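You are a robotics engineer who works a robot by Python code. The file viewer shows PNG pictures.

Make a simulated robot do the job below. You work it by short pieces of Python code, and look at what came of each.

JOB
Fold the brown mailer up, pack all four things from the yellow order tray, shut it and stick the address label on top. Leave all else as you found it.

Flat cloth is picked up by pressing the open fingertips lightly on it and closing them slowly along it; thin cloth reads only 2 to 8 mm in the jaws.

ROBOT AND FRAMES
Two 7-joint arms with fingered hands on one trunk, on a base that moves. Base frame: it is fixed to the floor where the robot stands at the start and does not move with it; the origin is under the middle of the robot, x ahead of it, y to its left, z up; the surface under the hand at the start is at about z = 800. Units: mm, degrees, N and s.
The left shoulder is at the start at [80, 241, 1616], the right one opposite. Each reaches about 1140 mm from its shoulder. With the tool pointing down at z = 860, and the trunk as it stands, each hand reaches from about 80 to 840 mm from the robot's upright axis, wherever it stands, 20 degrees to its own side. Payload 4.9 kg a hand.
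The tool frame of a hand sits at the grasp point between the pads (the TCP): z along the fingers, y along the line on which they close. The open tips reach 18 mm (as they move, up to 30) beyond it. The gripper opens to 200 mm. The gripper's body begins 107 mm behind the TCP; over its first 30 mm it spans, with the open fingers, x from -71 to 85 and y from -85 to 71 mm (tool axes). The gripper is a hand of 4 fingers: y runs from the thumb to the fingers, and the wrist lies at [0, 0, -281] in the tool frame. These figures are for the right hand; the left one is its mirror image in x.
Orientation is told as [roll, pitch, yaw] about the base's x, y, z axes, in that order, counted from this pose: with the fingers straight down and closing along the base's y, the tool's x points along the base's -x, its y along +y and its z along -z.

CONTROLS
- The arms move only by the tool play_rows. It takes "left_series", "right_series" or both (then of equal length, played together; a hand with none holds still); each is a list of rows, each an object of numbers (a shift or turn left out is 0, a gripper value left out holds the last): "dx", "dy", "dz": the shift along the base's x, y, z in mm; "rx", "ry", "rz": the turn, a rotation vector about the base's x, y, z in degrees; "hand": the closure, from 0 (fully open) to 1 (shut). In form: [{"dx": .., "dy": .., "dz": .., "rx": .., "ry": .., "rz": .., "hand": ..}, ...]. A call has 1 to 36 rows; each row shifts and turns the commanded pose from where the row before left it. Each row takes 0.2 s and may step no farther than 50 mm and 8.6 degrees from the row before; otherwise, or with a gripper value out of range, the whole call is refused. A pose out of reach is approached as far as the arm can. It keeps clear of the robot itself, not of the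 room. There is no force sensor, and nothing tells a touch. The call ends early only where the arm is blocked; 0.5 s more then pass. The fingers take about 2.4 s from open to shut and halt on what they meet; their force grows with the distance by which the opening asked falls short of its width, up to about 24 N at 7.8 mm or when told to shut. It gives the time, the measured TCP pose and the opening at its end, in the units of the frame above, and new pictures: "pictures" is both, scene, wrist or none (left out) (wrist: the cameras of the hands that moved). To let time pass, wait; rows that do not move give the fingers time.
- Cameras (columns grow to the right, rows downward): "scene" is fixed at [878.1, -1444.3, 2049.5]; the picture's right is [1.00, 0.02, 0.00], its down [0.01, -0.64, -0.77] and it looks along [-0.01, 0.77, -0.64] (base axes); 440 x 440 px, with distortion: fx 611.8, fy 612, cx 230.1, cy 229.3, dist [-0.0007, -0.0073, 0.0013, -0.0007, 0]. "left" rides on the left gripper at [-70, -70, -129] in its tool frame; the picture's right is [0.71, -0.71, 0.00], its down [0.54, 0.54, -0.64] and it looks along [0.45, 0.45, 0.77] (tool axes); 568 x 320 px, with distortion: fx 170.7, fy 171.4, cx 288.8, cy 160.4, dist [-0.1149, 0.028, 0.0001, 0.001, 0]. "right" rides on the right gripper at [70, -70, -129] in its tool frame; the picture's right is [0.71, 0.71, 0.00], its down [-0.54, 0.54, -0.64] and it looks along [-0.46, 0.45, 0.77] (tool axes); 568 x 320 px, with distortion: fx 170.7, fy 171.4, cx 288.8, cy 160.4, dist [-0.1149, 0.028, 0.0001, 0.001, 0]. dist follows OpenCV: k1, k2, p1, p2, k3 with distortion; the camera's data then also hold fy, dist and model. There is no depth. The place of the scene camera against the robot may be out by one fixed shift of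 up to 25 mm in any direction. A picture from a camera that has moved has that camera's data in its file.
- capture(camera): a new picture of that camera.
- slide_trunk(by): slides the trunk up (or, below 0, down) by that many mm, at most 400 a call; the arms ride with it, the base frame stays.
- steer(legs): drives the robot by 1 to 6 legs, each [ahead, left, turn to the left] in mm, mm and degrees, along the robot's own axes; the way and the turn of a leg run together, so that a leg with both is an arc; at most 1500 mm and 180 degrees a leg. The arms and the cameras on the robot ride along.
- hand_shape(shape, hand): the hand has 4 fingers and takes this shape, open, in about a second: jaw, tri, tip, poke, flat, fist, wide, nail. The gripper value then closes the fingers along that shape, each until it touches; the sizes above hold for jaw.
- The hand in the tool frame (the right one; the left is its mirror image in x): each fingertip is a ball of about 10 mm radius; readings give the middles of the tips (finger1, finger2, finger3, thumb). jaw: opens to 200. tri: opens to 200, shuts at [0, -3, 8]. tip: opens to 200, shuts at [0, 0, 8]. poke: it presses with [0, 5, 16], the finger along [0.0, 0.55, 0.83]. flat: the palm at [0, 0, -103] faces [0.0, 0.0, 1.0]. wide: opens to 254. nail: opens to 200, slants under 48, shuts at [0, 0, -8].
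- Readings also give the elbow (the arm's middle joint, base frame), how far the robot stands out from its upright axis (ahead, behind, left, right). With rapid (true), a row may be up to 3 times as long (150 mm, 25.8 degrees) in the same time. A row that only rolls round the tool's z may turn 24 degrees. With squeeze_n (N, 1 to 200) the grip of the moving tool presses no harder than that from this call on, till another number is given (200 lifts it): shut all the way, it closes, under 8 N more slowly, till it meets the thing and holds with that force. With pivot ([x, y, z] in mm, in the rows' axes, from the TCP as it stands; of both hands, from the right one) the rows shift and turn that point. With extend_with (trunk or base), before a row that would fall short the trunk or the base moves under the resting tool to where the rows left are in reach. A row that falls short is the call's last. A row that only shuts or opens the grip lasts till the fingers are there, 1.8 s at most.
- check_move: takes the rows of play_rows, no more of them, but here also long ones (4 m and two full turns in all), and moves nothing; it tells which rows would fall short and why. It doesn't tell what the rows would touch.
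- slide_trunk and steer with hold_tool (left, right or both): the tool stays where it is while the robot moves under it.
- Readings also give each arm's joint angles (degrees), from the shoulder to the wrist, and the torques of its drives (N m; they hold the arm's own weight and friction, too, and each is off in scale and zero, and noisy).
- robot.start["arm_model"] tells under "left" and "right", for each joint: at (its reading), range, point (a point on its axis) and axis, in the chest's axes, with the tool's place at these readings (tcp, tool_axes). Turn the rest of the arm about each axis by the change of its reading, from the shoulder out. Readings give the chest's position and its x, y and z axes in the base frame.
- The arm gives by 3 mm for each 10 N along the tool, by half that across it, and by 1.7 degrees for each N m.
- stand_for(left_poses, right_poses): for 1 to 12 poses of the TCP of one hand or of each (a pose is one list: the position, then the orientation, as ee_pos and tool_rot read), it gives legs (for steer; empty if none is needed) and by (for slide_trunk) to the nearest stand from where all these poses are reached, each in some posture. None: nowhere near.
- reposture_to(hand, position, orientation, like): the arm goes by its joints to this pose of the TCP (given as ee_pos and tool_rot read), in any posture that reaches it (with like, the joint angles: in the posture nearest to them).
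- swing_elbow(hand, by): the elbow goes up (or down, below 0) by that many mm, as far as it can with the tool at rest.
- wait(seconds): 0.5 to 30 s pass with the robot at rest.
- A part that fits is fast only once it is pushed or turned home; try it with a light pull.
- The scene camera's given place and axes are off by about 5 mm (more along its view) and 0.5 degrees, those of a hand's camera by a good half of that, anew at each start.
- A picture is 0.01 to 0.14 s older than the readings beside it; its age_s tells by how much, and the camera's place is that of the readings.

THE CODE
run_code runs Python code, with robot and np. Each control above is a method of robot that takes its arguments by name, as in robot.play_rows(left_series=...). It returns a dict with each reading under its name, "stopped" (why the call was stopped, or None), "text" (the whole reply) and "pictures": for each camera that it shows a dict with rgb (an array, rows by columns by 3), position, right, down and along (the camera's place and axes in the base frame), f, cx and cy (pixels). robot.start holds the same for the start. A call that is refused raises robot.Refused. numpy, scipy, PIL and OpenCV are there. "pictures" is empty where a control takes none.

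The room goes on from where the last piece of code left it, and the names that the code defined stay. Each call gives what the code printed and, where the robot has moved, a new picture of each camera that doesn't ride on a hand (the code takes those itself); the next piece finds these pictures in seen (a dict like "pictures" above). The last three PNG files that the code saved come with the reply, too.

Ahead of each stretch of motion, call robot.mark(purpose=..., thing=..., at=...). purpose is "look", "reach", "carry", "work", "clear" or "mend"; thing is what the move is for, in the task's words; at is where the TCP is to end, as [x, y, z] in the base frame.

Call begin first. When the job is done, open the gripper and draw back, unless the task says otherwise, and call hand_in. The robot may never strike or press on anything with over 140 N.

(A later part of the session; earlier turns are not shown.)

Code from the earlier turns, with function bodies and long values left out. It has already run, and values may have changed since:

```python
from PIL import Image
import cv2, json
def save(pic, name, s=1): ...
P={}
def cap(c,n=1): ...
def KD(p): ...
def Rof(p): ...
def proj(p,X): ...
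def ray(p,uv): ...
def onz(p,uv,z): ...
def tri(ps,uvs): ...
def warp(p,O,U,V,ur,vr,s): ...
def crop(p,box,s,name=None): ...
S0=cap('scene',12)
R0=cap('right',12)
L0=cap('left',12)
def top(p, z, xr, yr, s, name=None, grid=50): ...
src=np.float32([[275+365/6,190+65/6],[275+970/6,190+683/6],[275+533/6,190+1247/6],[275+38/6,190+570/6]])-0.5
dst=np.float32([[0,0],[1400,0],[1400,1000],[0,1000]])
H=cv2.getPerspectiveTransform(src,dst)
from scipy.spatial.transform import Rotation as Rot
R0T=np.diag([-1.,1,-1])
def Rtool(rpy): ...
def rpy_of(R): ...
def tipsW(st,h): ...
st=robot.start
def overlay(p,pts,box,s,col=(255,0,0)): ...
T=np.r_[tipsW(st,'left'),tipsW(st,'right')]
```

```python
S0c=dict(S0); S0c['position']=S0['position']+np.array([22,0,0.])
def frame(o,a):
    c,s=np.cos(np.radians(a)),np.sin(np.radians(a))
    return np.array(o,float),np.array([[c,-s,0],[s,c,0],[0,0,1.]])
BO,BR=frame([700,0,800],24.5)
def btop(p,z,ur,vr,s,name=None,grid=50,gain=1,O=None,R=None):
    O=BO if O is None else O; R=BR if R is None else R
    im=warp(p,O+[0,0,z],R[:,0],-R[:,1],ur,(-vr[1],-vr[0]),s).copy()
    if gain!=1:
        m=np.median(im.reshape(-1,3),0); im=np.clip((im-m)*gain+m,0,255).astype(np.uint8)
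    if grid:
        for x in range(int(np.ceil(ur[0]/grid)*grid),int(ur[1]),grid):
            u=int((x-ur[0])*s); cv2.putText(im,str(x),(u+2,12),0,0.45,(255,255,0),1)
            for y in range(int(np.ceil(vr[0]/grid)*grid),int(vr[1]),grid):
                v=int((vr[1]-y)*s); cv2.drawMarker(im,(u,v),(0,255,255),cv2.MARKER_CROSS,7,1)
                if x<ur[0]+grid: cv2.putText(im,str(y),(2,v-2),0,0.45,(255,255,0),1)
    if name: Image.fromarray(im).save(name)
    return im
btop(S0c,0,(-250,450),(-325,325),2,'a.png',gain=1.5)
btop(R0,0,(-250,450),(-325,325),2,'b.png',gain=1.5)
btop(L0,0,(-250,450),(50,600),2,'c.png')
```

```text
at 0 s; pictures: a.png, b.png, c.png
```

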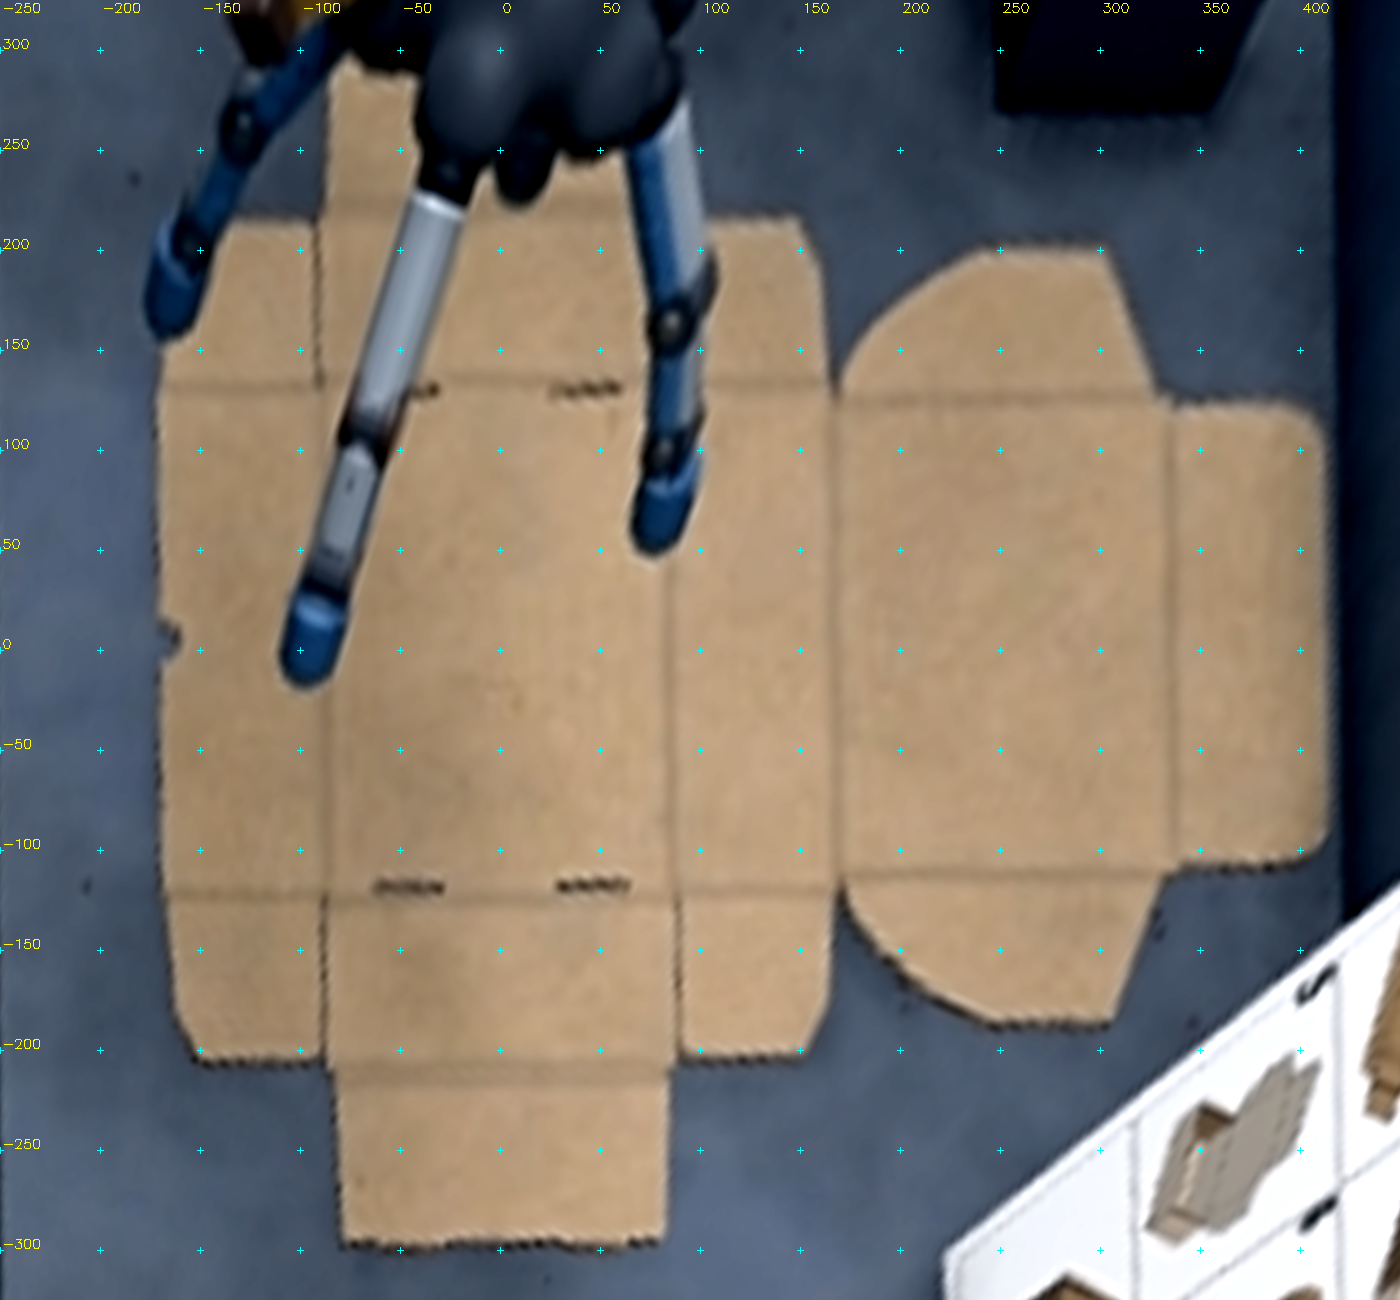

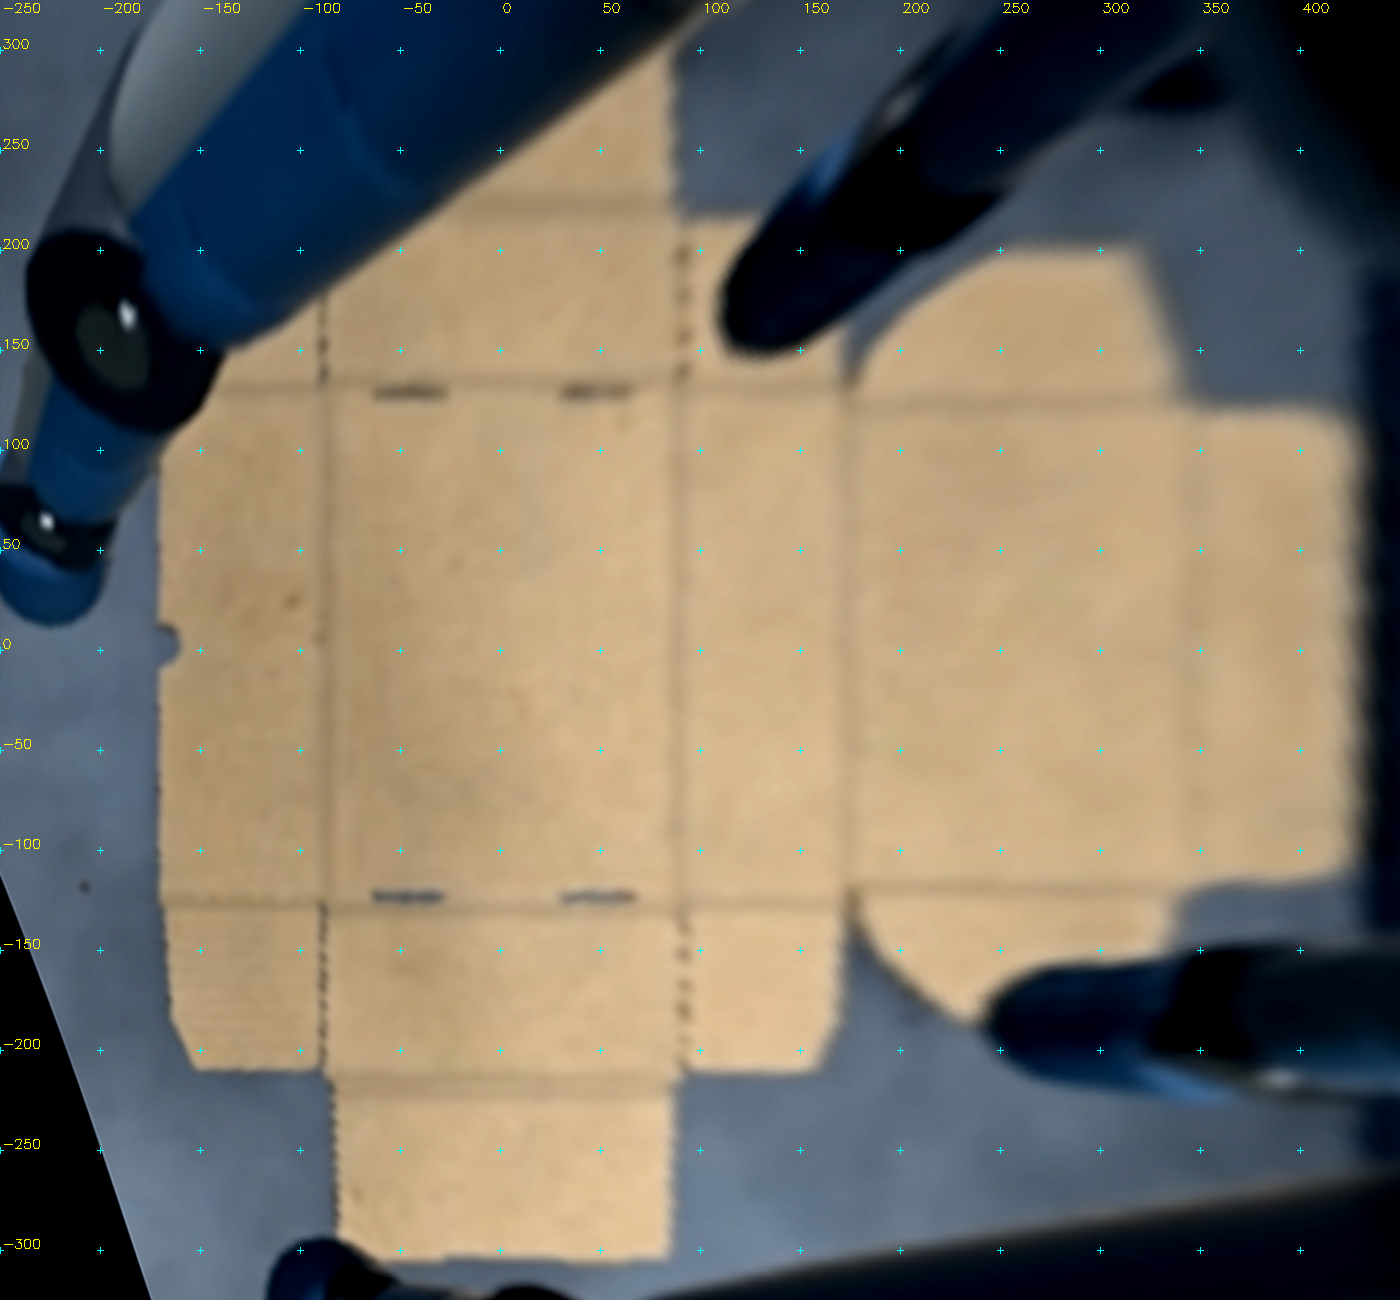

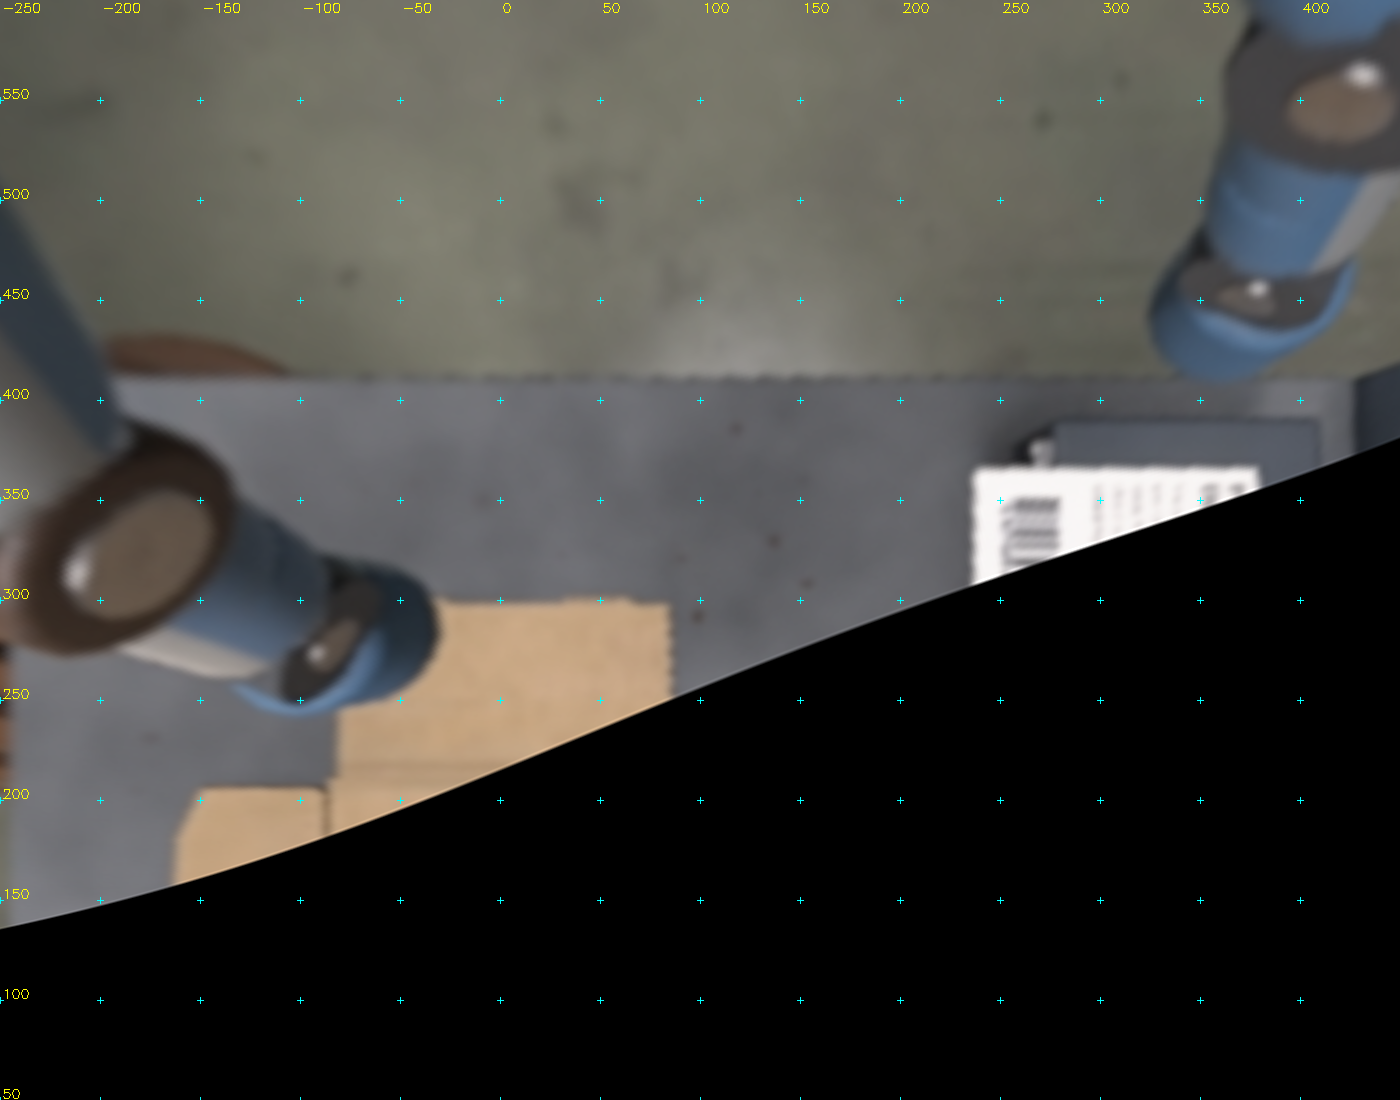

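```python
from scipy.optimize import least_squares
def r2px(p,xy,u0,v1,s,z=0,O=None,R=None):
    O=BO if O is None else O; R=BR if R is None else R
    return proj(p,O+R@np.array([xy[0]/s+u0,v1-xy[1]/s,z]))
F={ 'earFR':((197,1058),(195,1068),None),'fwR':((163,895),(161,903),None),'bFR':((328,898),(327,907),None),'bBR':((676,897),(682,908),None),
'inRB':((663,1238),(668,1257),None),'earBR':((805,1053),(815,1071),None),'sR1':((408,887),(408,897),None),'sR2':((593,886),(597,897),None),'sL2':((587,390),(596,393),None),
'notch':((181,638),(181,645),None),'lhR':((840,885),(853,895),None),'lhL':((836,395),(850,395),None),'dfL':((1106,250),(1138,247),None),'st1':((87,886),(84,887),None),
'bFL':((322,385),(325,385),None),'st2':((134,179),None,(151,739)),'jFL':((315,222),None,(325,788)),'spL':((672,212),(680,212),None),'inL':((327,207),None,(337,772))}
obs=[]
for k,(a,b,c) in F.items():
    if a: obs.append((k,0,r2px(S0c,a,-250,325,2)))
    if b: obs.append((k,1,r2px(R0,b,-250,325,2)))
    if c: obs.append((k,2,r2px(L0,c,-250,600,2)))
tipobs=np.array([[100+94.3,40+62.2],[100+64.5,40+47],[100+28.3,40+62.2],[100+58.2,40+78.5],[90+17.5,170+53.3],[90+63,170+28.8],[90+99.7,170+53.5],[90+53.9,170+80.3]])-0.5
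def adj(p,d):
    q=dict(p); R=Rof(p)@Rot.from_rotvec(np.radians(d[3:6])).as_matrix().T
    q['position']=p['position']+d[:3]; q['right'],q['down'],q['along']=R; return q
keys=list(F)
cen=np.r_[np.tile(T[:4].mean(0),(4,1)),np.tile(T[4:].mean(0),(4,1))]
def res(x):
    cams=[adj(S0,x[0:6]),adj(R0,x[6:12]),adj(L0,x[12:18])]
    z=x[18]; pts=x[20:].reshape(-1,2); r=[]
    for k,ci,uv in obs:
        X=np.r_[pts[keys.index(k)],z-(3 if k.startswith('st') else 0)]
        r+=list((proj(cams[ci],X)-uv)/0.4)
    r+=list(((proj(cams[0],cen+(T-cen)*x[19])-tipobs)/0.4).ravel())
    r+=list(x[0:3]/15)+list(x[3:6]/0.4)+list(x[6:9]/2)+list(x[9:12]/0.25)+list(x[12:15]/2)+list(x[15:18]/0.25)+[(z-803)/10]
    return np.array(r)
x0=np.r_[np.zeros(18),803,1,np.concatenate([onz(S0c,[o[2] for o in obs if o[0]==k][0],800)[0,:2] for k in keys])]
sol=least_squares(res,x0); x=sol.x
np.set_printoptions(precision=2,suppress=True,linewidth=150)
print(x[:20], np.sqrt(np.mean(sol.fun**2)))
print(np.sqrt(np.diag(np.linalg.inv(sol.jac.T@sol.jac)))[:20])
for k,pt in zip(keys,x[20:].reshape(-1,2)): print(k,pt,(np.r_[pt,800]-BO)@BR)
SD=x[0:6].copy()
S1=adj(S0,SD);R1=adj(R0,x[6:12]);L1=adj(L0,x[12:18])
print(sol.fun)
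```

```text
[  4.1   -8.62   0.27   0.04  -0.07  -0.75   1.52  -0.28  -2.02  -0.14   0.22  -0.29  -1.33  -0.24   0.97  -0.08   0.19  -0.1  803.21   1.03] 0.42155999184740783
[4.49 3.77 7.94 0.16 0.17 0.08 1.25 1.52 1.39 0.16 0.18 0.13 1.63 1.83 1.87 0.23 0.2  0.23 1.76 0.01]
earFR [ 646.96 -254.5 ] [-153.8  -209.59    0.  ]
fwR [ 598.48 -187.25] [-170.03 -128.29    0.  ]
bFR [ 673.92 -155.57] [ -88.25 -130.75    0.  ]
bBR [832.81 -84.79] [  85.69 -132.23    0.  ]
inRB [ 896.09 -243.65] [  77.39 -303.03    0.  ]
earBR [ 923.87 -130.87] [ 149.44 -211.93    0.  ]
sR1 [ 708.22 -134.72] [ -48.38 -126.      0.  ]
sR2 [792.67 -96.8 ] [  44.18 -126.52    0.  ]
sL2 [690.53 128.47] [ 44.66 120.83   0.  ]
notch [555.34 -67.27] [-159.53   -1.22    0.  ]
lhR [905.71 -45.33] [ 168.39 -126.56    0.  ]
lhL [804.68 177.61] [168.91 118.21   0.  ]
dfL [900.31 298.45] [306.04 188.51   0.  ]
st1 [ 560.57 -195.33] [-207.87 -119.92    0.  ]
bFL [567.88  77.86] [-87.94 125.64   0.  ]
st2 [440.94 135.98] [-179.34  231.17    0.  ]
jFL [532.47 151.35] [-89.69 207.2    0.  ]
spL [692.57 226.78] [ 87.28 209.44   0.  ]
inL [534.69 161.08] [-83.63 215.13   0.  ]
[ 0.38 -0.4   0.01 -0.27  0.17 -0.15  0.02 -0.11 -0.3  -0.01 -0.13  0.16 -0.2  -0.06 -0.14  0.14  0.38  0.18  0.32 -0.3   0.44  0.41  0.48 -0.28
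 -0.34  0.18 -0.09  0.26 -0.21  0.1  -0.07  0.2   0.03  0.18  0.09  0.1   0.28  0.46  0.25  0.05  0.1  -0.53 -0.17 -0.39 -0.4  -0.34 -0.4   0.12
  0.59 -0.3   0.3  -1.03 -0.35 -0.23 -0.19  0.07 -0.39 -0.11 -0.23  0.13  0.43  0.77 -0.    0.32  0.08 -0.29  0.11  0.01 -0.72  0.27 -0.32  0.74
 -0.06 -0.5   0.1  -0.07  0.32 -0.07 -0.54  0.01  0.74  0.04  0.37  0.29  0.04 -0.54 -0.06 -0.29 -0.33  0.27 -0.31  0.63  0.27 -0.57  0.02  0.11
 -0.18 -1.88  0.76 -0.14 -1.01 -0.58  0.87 -1.16 -0.66 -0.12  0.48 -0.32  0.78 -0.41  0.02]
at 0 s; pictures: none, as the robot has not moved
```

```python
BO,BR=frame(np.r_[(BO+BR@np.array([-1.3,-2.9,0]))[:2],800],24.35)
print(BO)
btop(S1,3,(-350,500),(-850,450),1.1,'a.png')
crop(S0,(180,130,260,190),16,'b.png')
btop(R1,3,(-250,450),(-325,325),2,'c.png',gain=1.5)
```

```text
[700.02  -3.18 800.  ]
at 0 s; pictures: a.png, b.png, c.png
```

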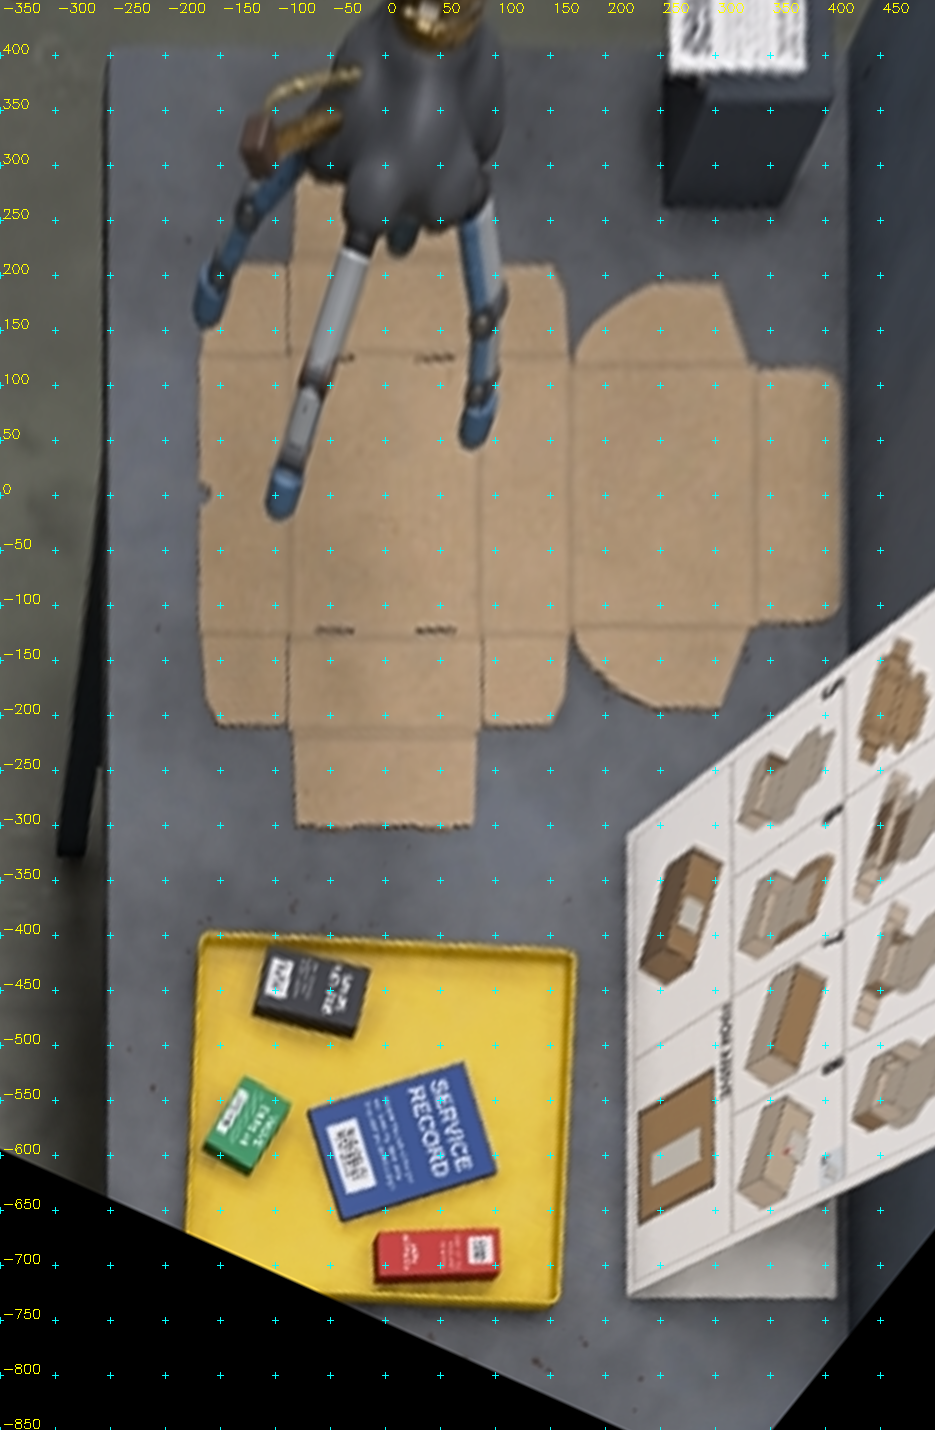

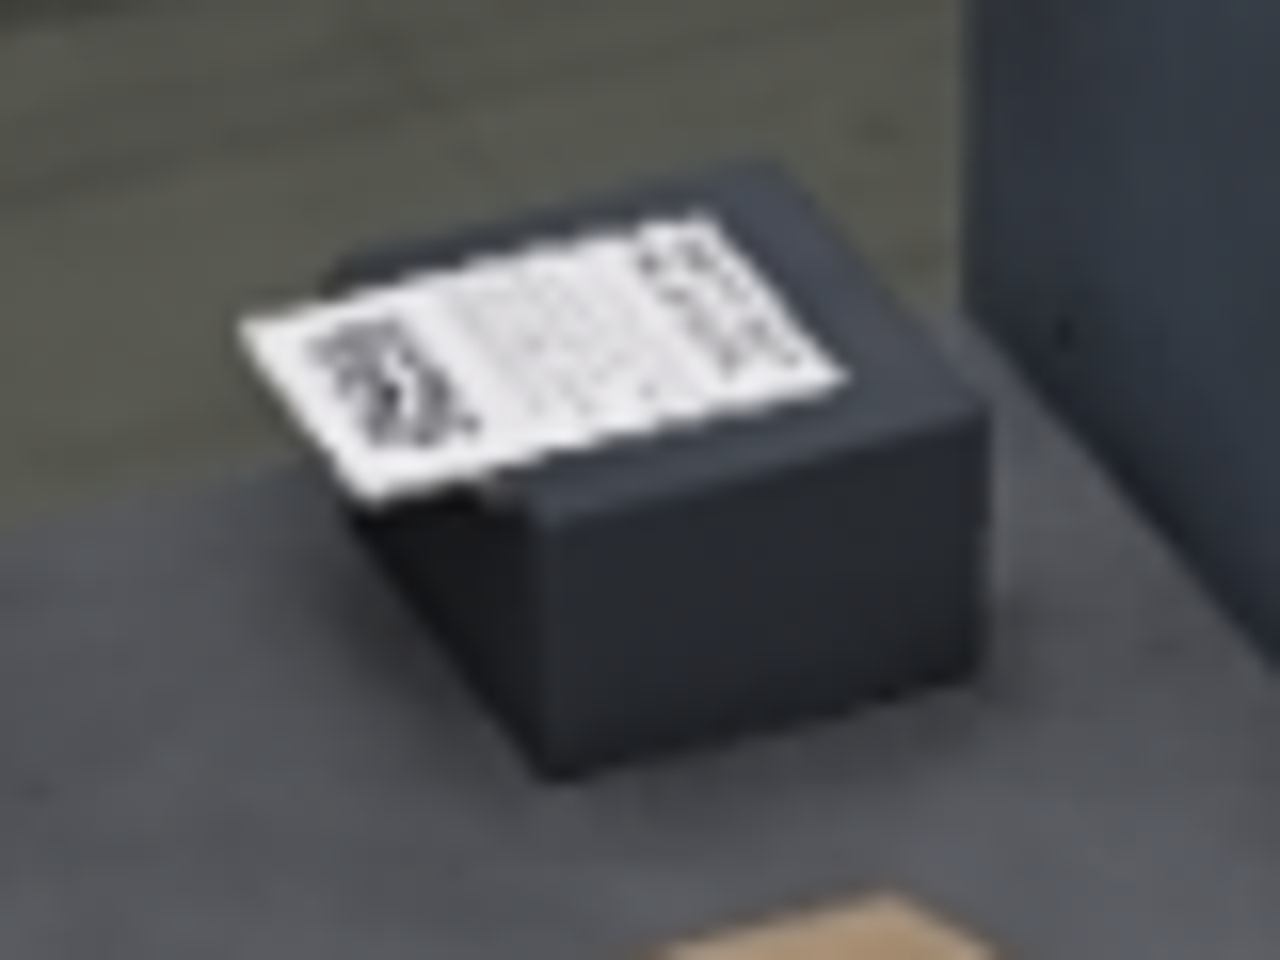

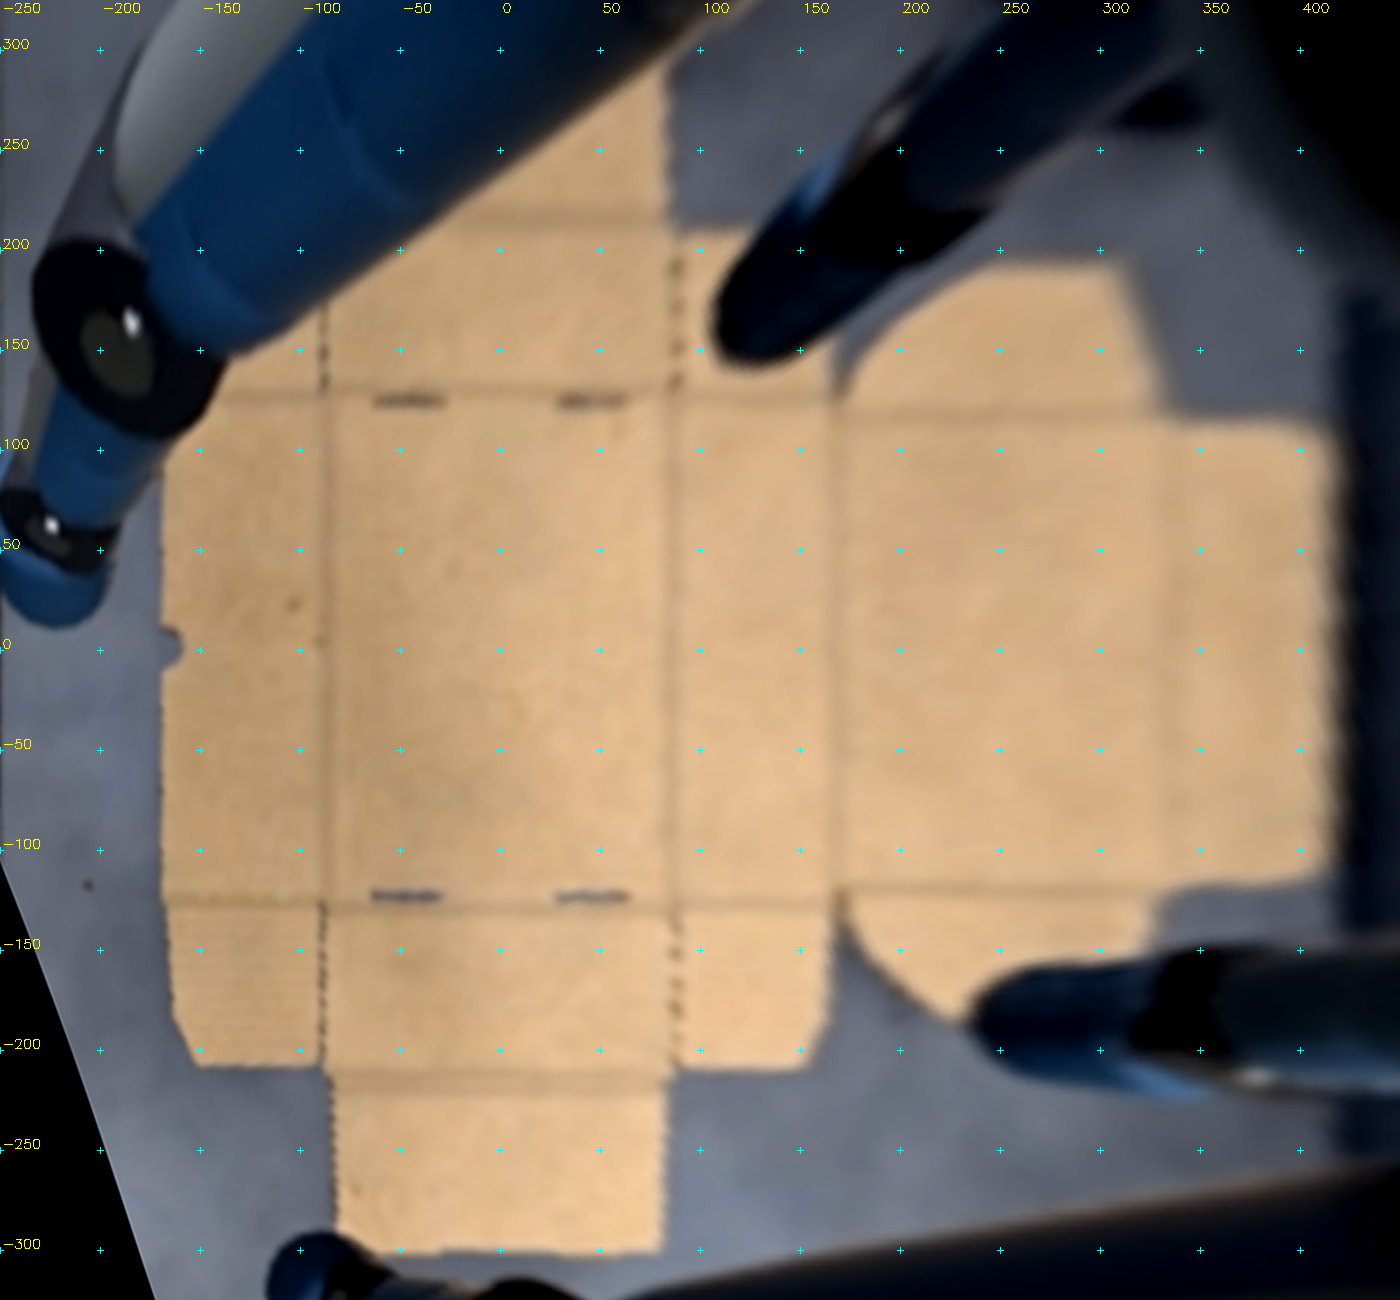

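```python
AM=robot.start['arm_model']
def fk(h,q,full=False):
    m=AM[h]; R=np.eye(3); t=np.zeros(3); pts=[];axs=[]
    for i in range(7):
        a=np.array(m['axis'][i]); a=a/np.linalg.norm(a); p=np.array(m['point'][i])
        pts.append(R@p+t); axs.append(R@a)
        Ri=Rot.from_rotvec(a*np.radians(q[i]-m['at'][i])).as_matrix()
        t=t+R@(p-Ri@p); R=R@Ri
    P_=R@np.array(m['tcp'])+t; RT=R@np.array(m['tool_axes']).T
    return (P_,RT,np.array(pts),np.array(axs)) if full else (P_,RT)
for h in ['left','right']:
    p,R=fk(h,st[h+'_joint angles']); C=np.array(st['chest axes']).T
    print(C@p+st['chest position'],rpy_of(C@R))
# finger links from the scene picture (right hand, plane of finger1/3)
def ony(p,uv,y):
    d=ray(p,uv); t=(y-p['position'][1])/d[:,1]; return p['position']+d*t[:,None]
pp=np.array([[785,180],[915,368],[968,482],[997,535],[997,578],[205,362],[185,482],[175,533]])/10+[90,170]-.5
print(ony(S1,pp,-158-8)-st['right_ee_pos'])
print(ony(S1,pp,-158)-st['right_ee_pos'])
crop(R0,(130,25,230,125),10,'a.png'); crop(R0,(190,175,390,265),7,'b.png')
```

```text
[ 639.76  430.11 1070.17] [-0.   -0.18 -0.02]
[ 654.81 -158.8  1014.12] [-0.01 -0.13 -0.09]
[[  62.39   -8.2   115.68]
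 [  92.93   -8.2    54.67]
 [ 105.26   -8.2    16.18]
 [ 112.29   -8.2    -2.11]
 [ 111.67   -8.2   -17.15]
 [ -94.72   -8.2    56.23]
 [-105.1    -8.2    15.68]
 [-110.01   -8.2    -1.94]]
[[  61.39   -0.2   109.94]
 [  92.12   -0.2    48.55]
 [ 104.52   -0.2     9.82]
 [ 111.6    -0.2    -8.58]
 [ 110.98   -0.2   -23.72]
 [ -96.71   -0.2    50.12]
 [-107.14   -0.2     9.32]
 [-112.09   -0.2    -8.41]]
at 0 s; pictures: a.png, b.png
```

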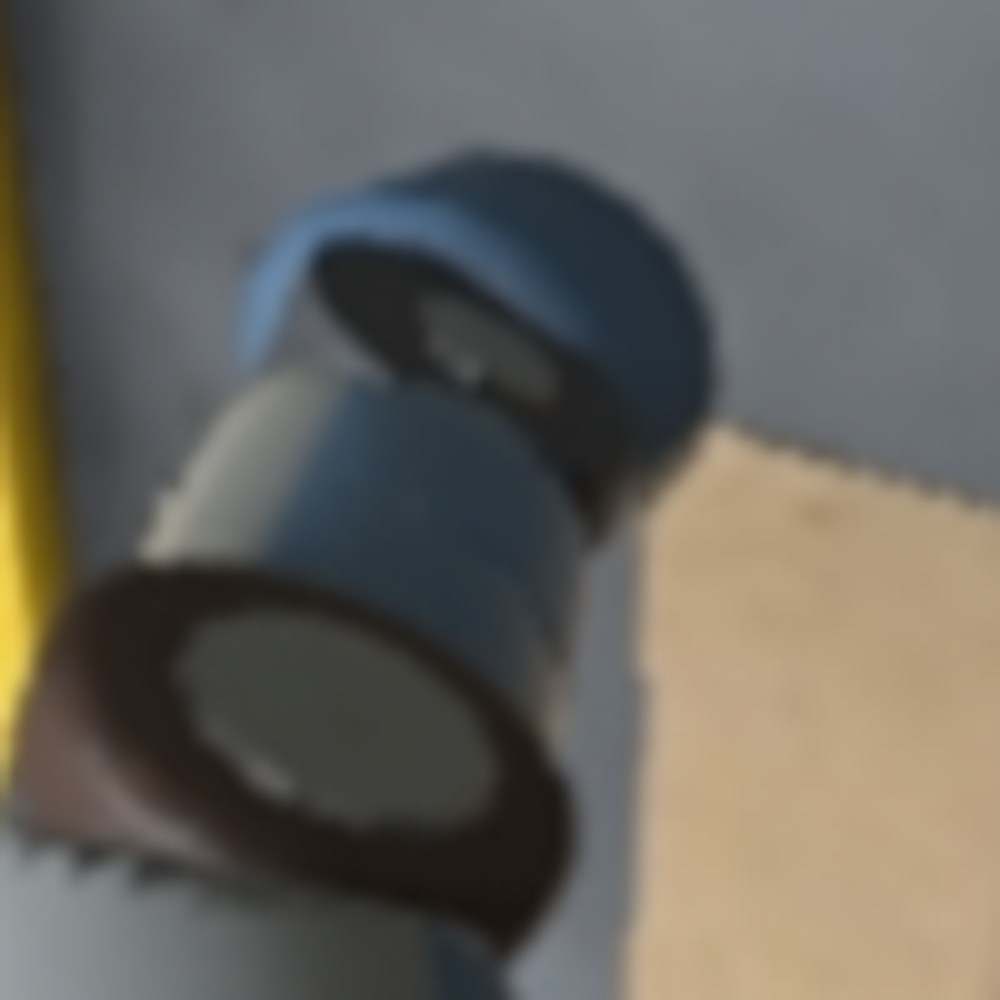

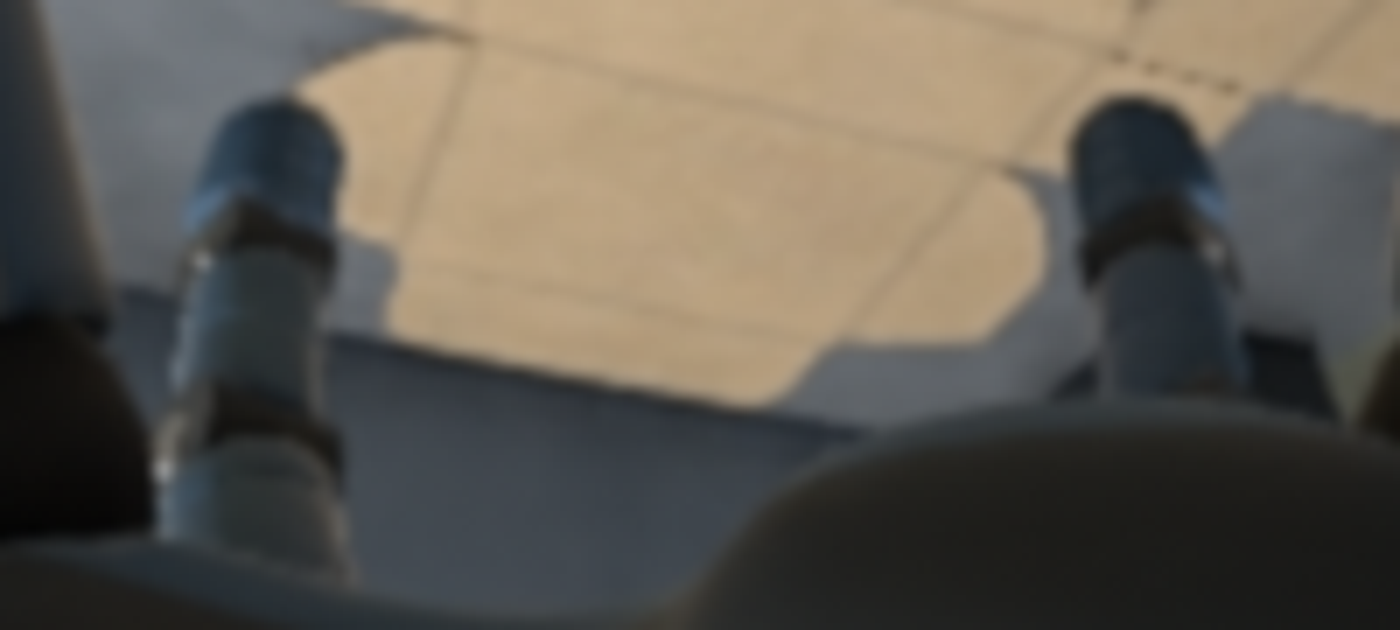

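```python
TO,TR=BO.copy(),BR.copy()   # table frame (fixed)
def W(p): return TO+TR@np.asarray(p,float)
def Tb(P_): return (np.asarray(P_,float)-TO)@TR
d=W([-590,-20,0])[:2]-np.array(st['robot x, y, heading'][:2]); th=np.radians(24.35-0.1)
a=-th/2-np.radians(0.1); v=np.array([[np.cos(a),-np.sin(a)],[np.sin(a),np.cos(a)]])@d*(th/2)/np.sin(th/2)
print(v)
robot.mark(purpose='reach',thing='brown mailer',at=W([68,-178,110]).round().tolist())
r=robot.steer(legs=[[float(v[0]),float(v[1]),24.25]]); print(r['stopped'],r['robot x, y, heading'])
r=robot.slide_trunk(by=-90); print(r['stopped'])
r=robot.hand_shape(shape='nail',hand='right'); print(r['text']); st=r
print(Tb(np.r_[st['robot x, y, heading'][:2],800]),Tb(st['right_ee_pos']),Tb(st['left_ee_pos']))
def scene(n=6): return adj(cap('scene',n),SD)
S=scene(); Rr=cap('right',4); Ll=cap('left',4)
save(S,'a.png',3); save(Rr,'b.png',2.5); save(Ll,'c.png',2.5)
views=[('right',R0,robot.start),('left',L0,robot.start),('right',Rr,st),('left',Ll,st)]
```

```text
[ 109.68 -296.7 ]
None [167.1, -261.2, 24.0]
None
t: 5.3
left_ee_pos: [578.3, 393.7, 975.4]
left_tool_rot: [-0.1, 0.1, 24.0]
left_gripper_width: 199.9
left_shape: jaw
left_fingertips: [[-109.2, 0.1, 7.7], [0.5, 110.9, 8.1], [109.7, 0.2, 8.4], [0.5, -110.0, 8.0]]
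left_joint angles: [14.0, 21.0, 6.2, 94.0, -2.3, -114.8, 69.3]
left_joint torques: [-0.04, 29.02, -0.77, 11.5, -0.11, 0.2, 0.08]
left_elbow: [295.4, 115.6, 1123.5]
right_ee_pos: [831.6, -138.3, 919.9]
right_tool_rot: [-0.1, 0.0, 24.0]
right_gripper_width: 199.7
right_shape: nail
right_fingertips: [[140.8, -0.1, -9.9], [-0.4, 108.5, 7.7], [-141.0, -0.3, -11.0], [0.5, -110.0, 7.5]]
right_joint angles: [-1.9, 17.9, -8.0, 90.7, 2.5, -108.3, -79.6]
right_joint torques: [-2.34, 29.35, 1.82, 13.64, -0.41, 0.01, 0.15]
right_elbow: [493.4, -367.0, 1111.3]
trunk travel left (down, up): [-543.0, 297.0]
robot x, y, heading: [167.0, -261.1, 24.0]
stands out: [813.0, 300.0, 552.0, 321.0]
chest position: [171.3, -258.8, 1526.1]
chest axes: [[0.9132, 0.4075, -0.0041], [-0.4075, 0.9132, -0.0008], [0.0034, 0.0024, 1.0]]
[-591.95  -15.21    0.  ] [  64.16 -177.35  119.9 ] [ 52.74 411.76 175.4 ]
at 5 s; pictures: scene, a.png, b.png, c.png
```

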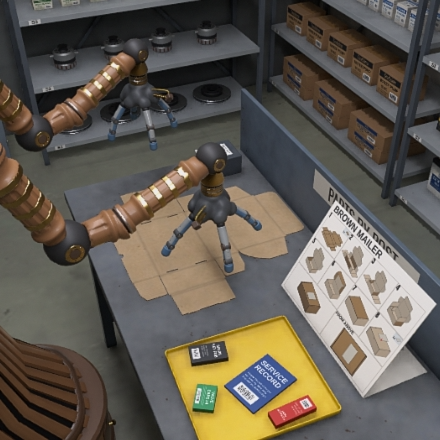

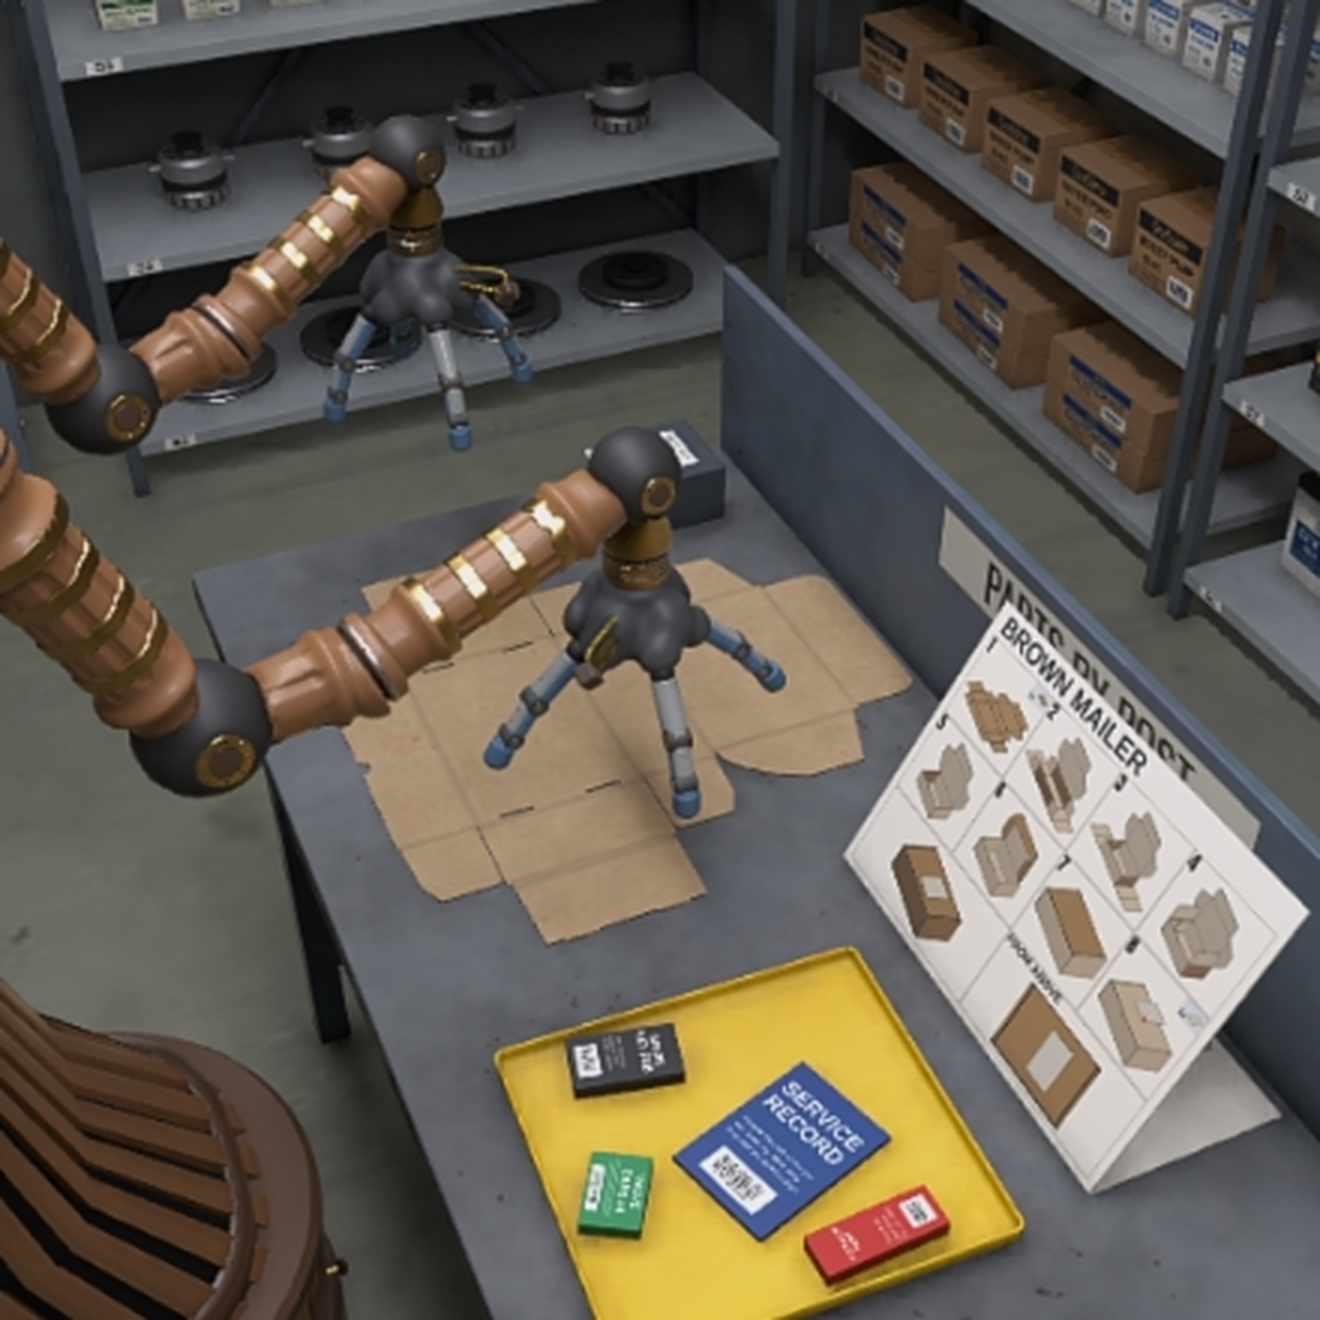

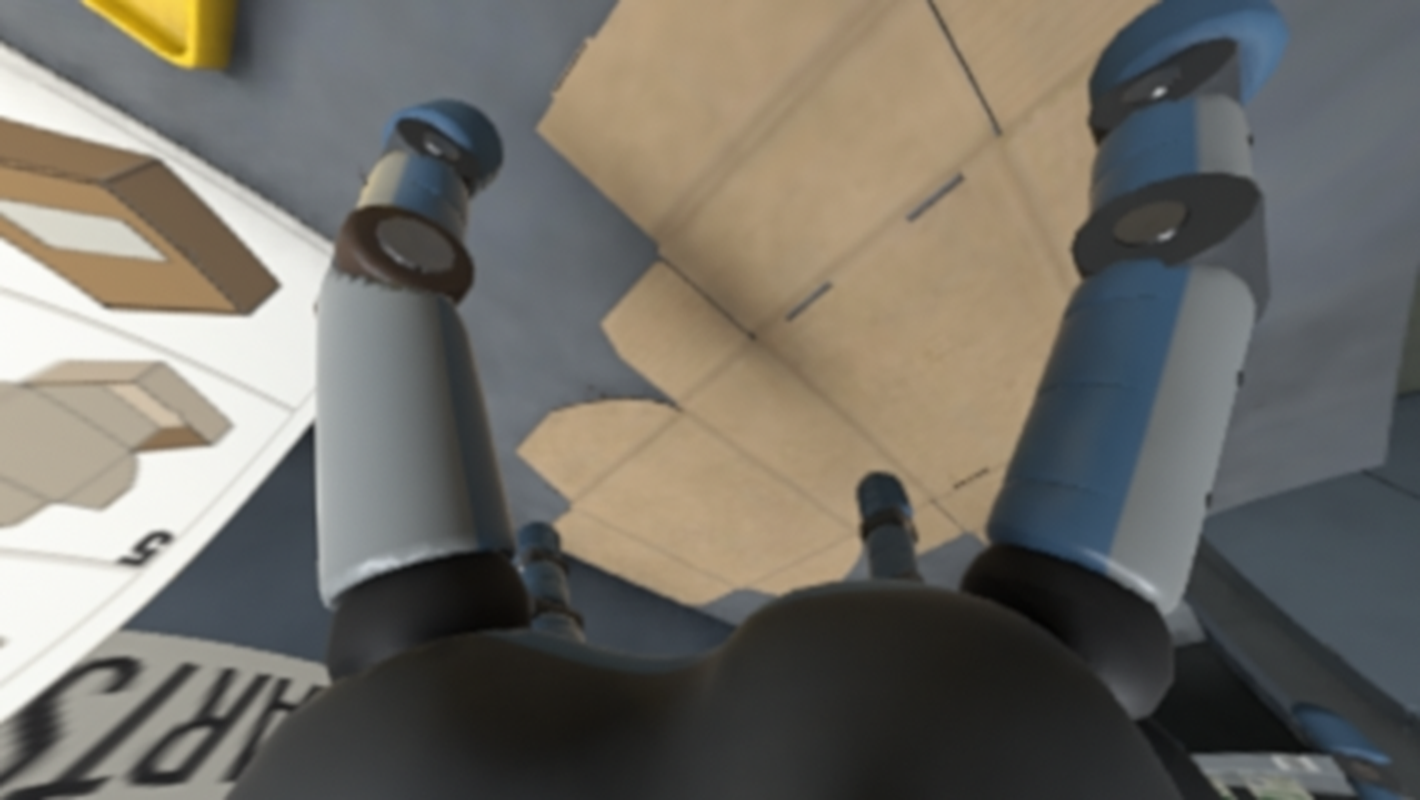

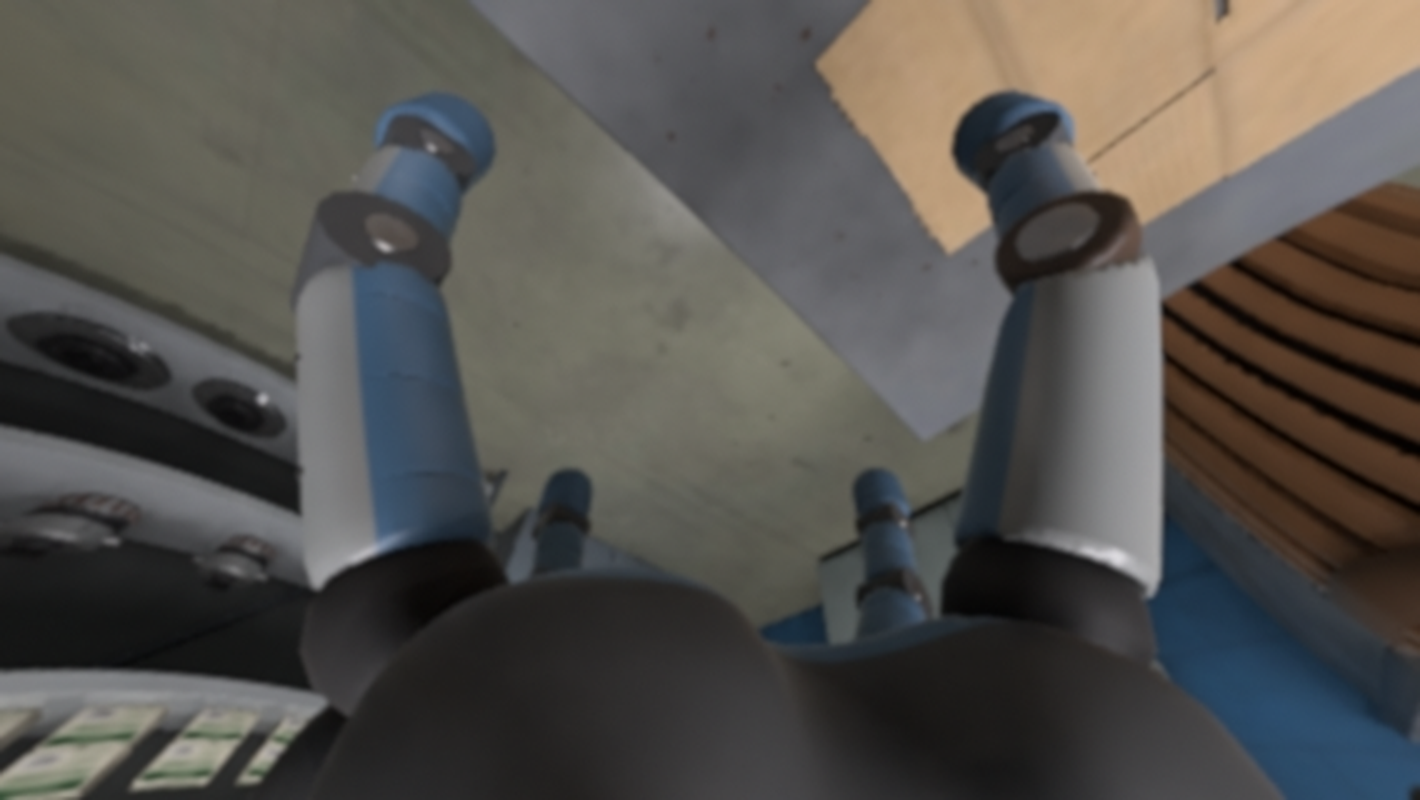

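```python
# hand-eye corrections kept in the camera's own frame
def to_cam(p,d): R=Rof(p); return np.r_[R@d[:3],R@d[3:]]
HE={'right':to_cam(R0,x[6:12]),'left':to_cam(L0,x[12:18])}
def adjc(p,dc): R=Rof(p); return adj(p,np.r_[R.T@dc[:3],R.T@dc[3:]])
def wrist(h,n=4): return adjc(cap(h,n),HE[h])
btop(adjc(Rr,HE['right']),3,(-200,350),(-325,175),2.5,'a.png',gain=1.3)
btop(adjc(Ll,HE['left']),3,(-280,220),(75,425),2.5,'b.png',gain=1.3)
btop(S,3,(-250,450),(-325,325),2,'c.png',gain=1.5)
```

```text
at 5 s; pictures: a.png, b.png, c.png
```

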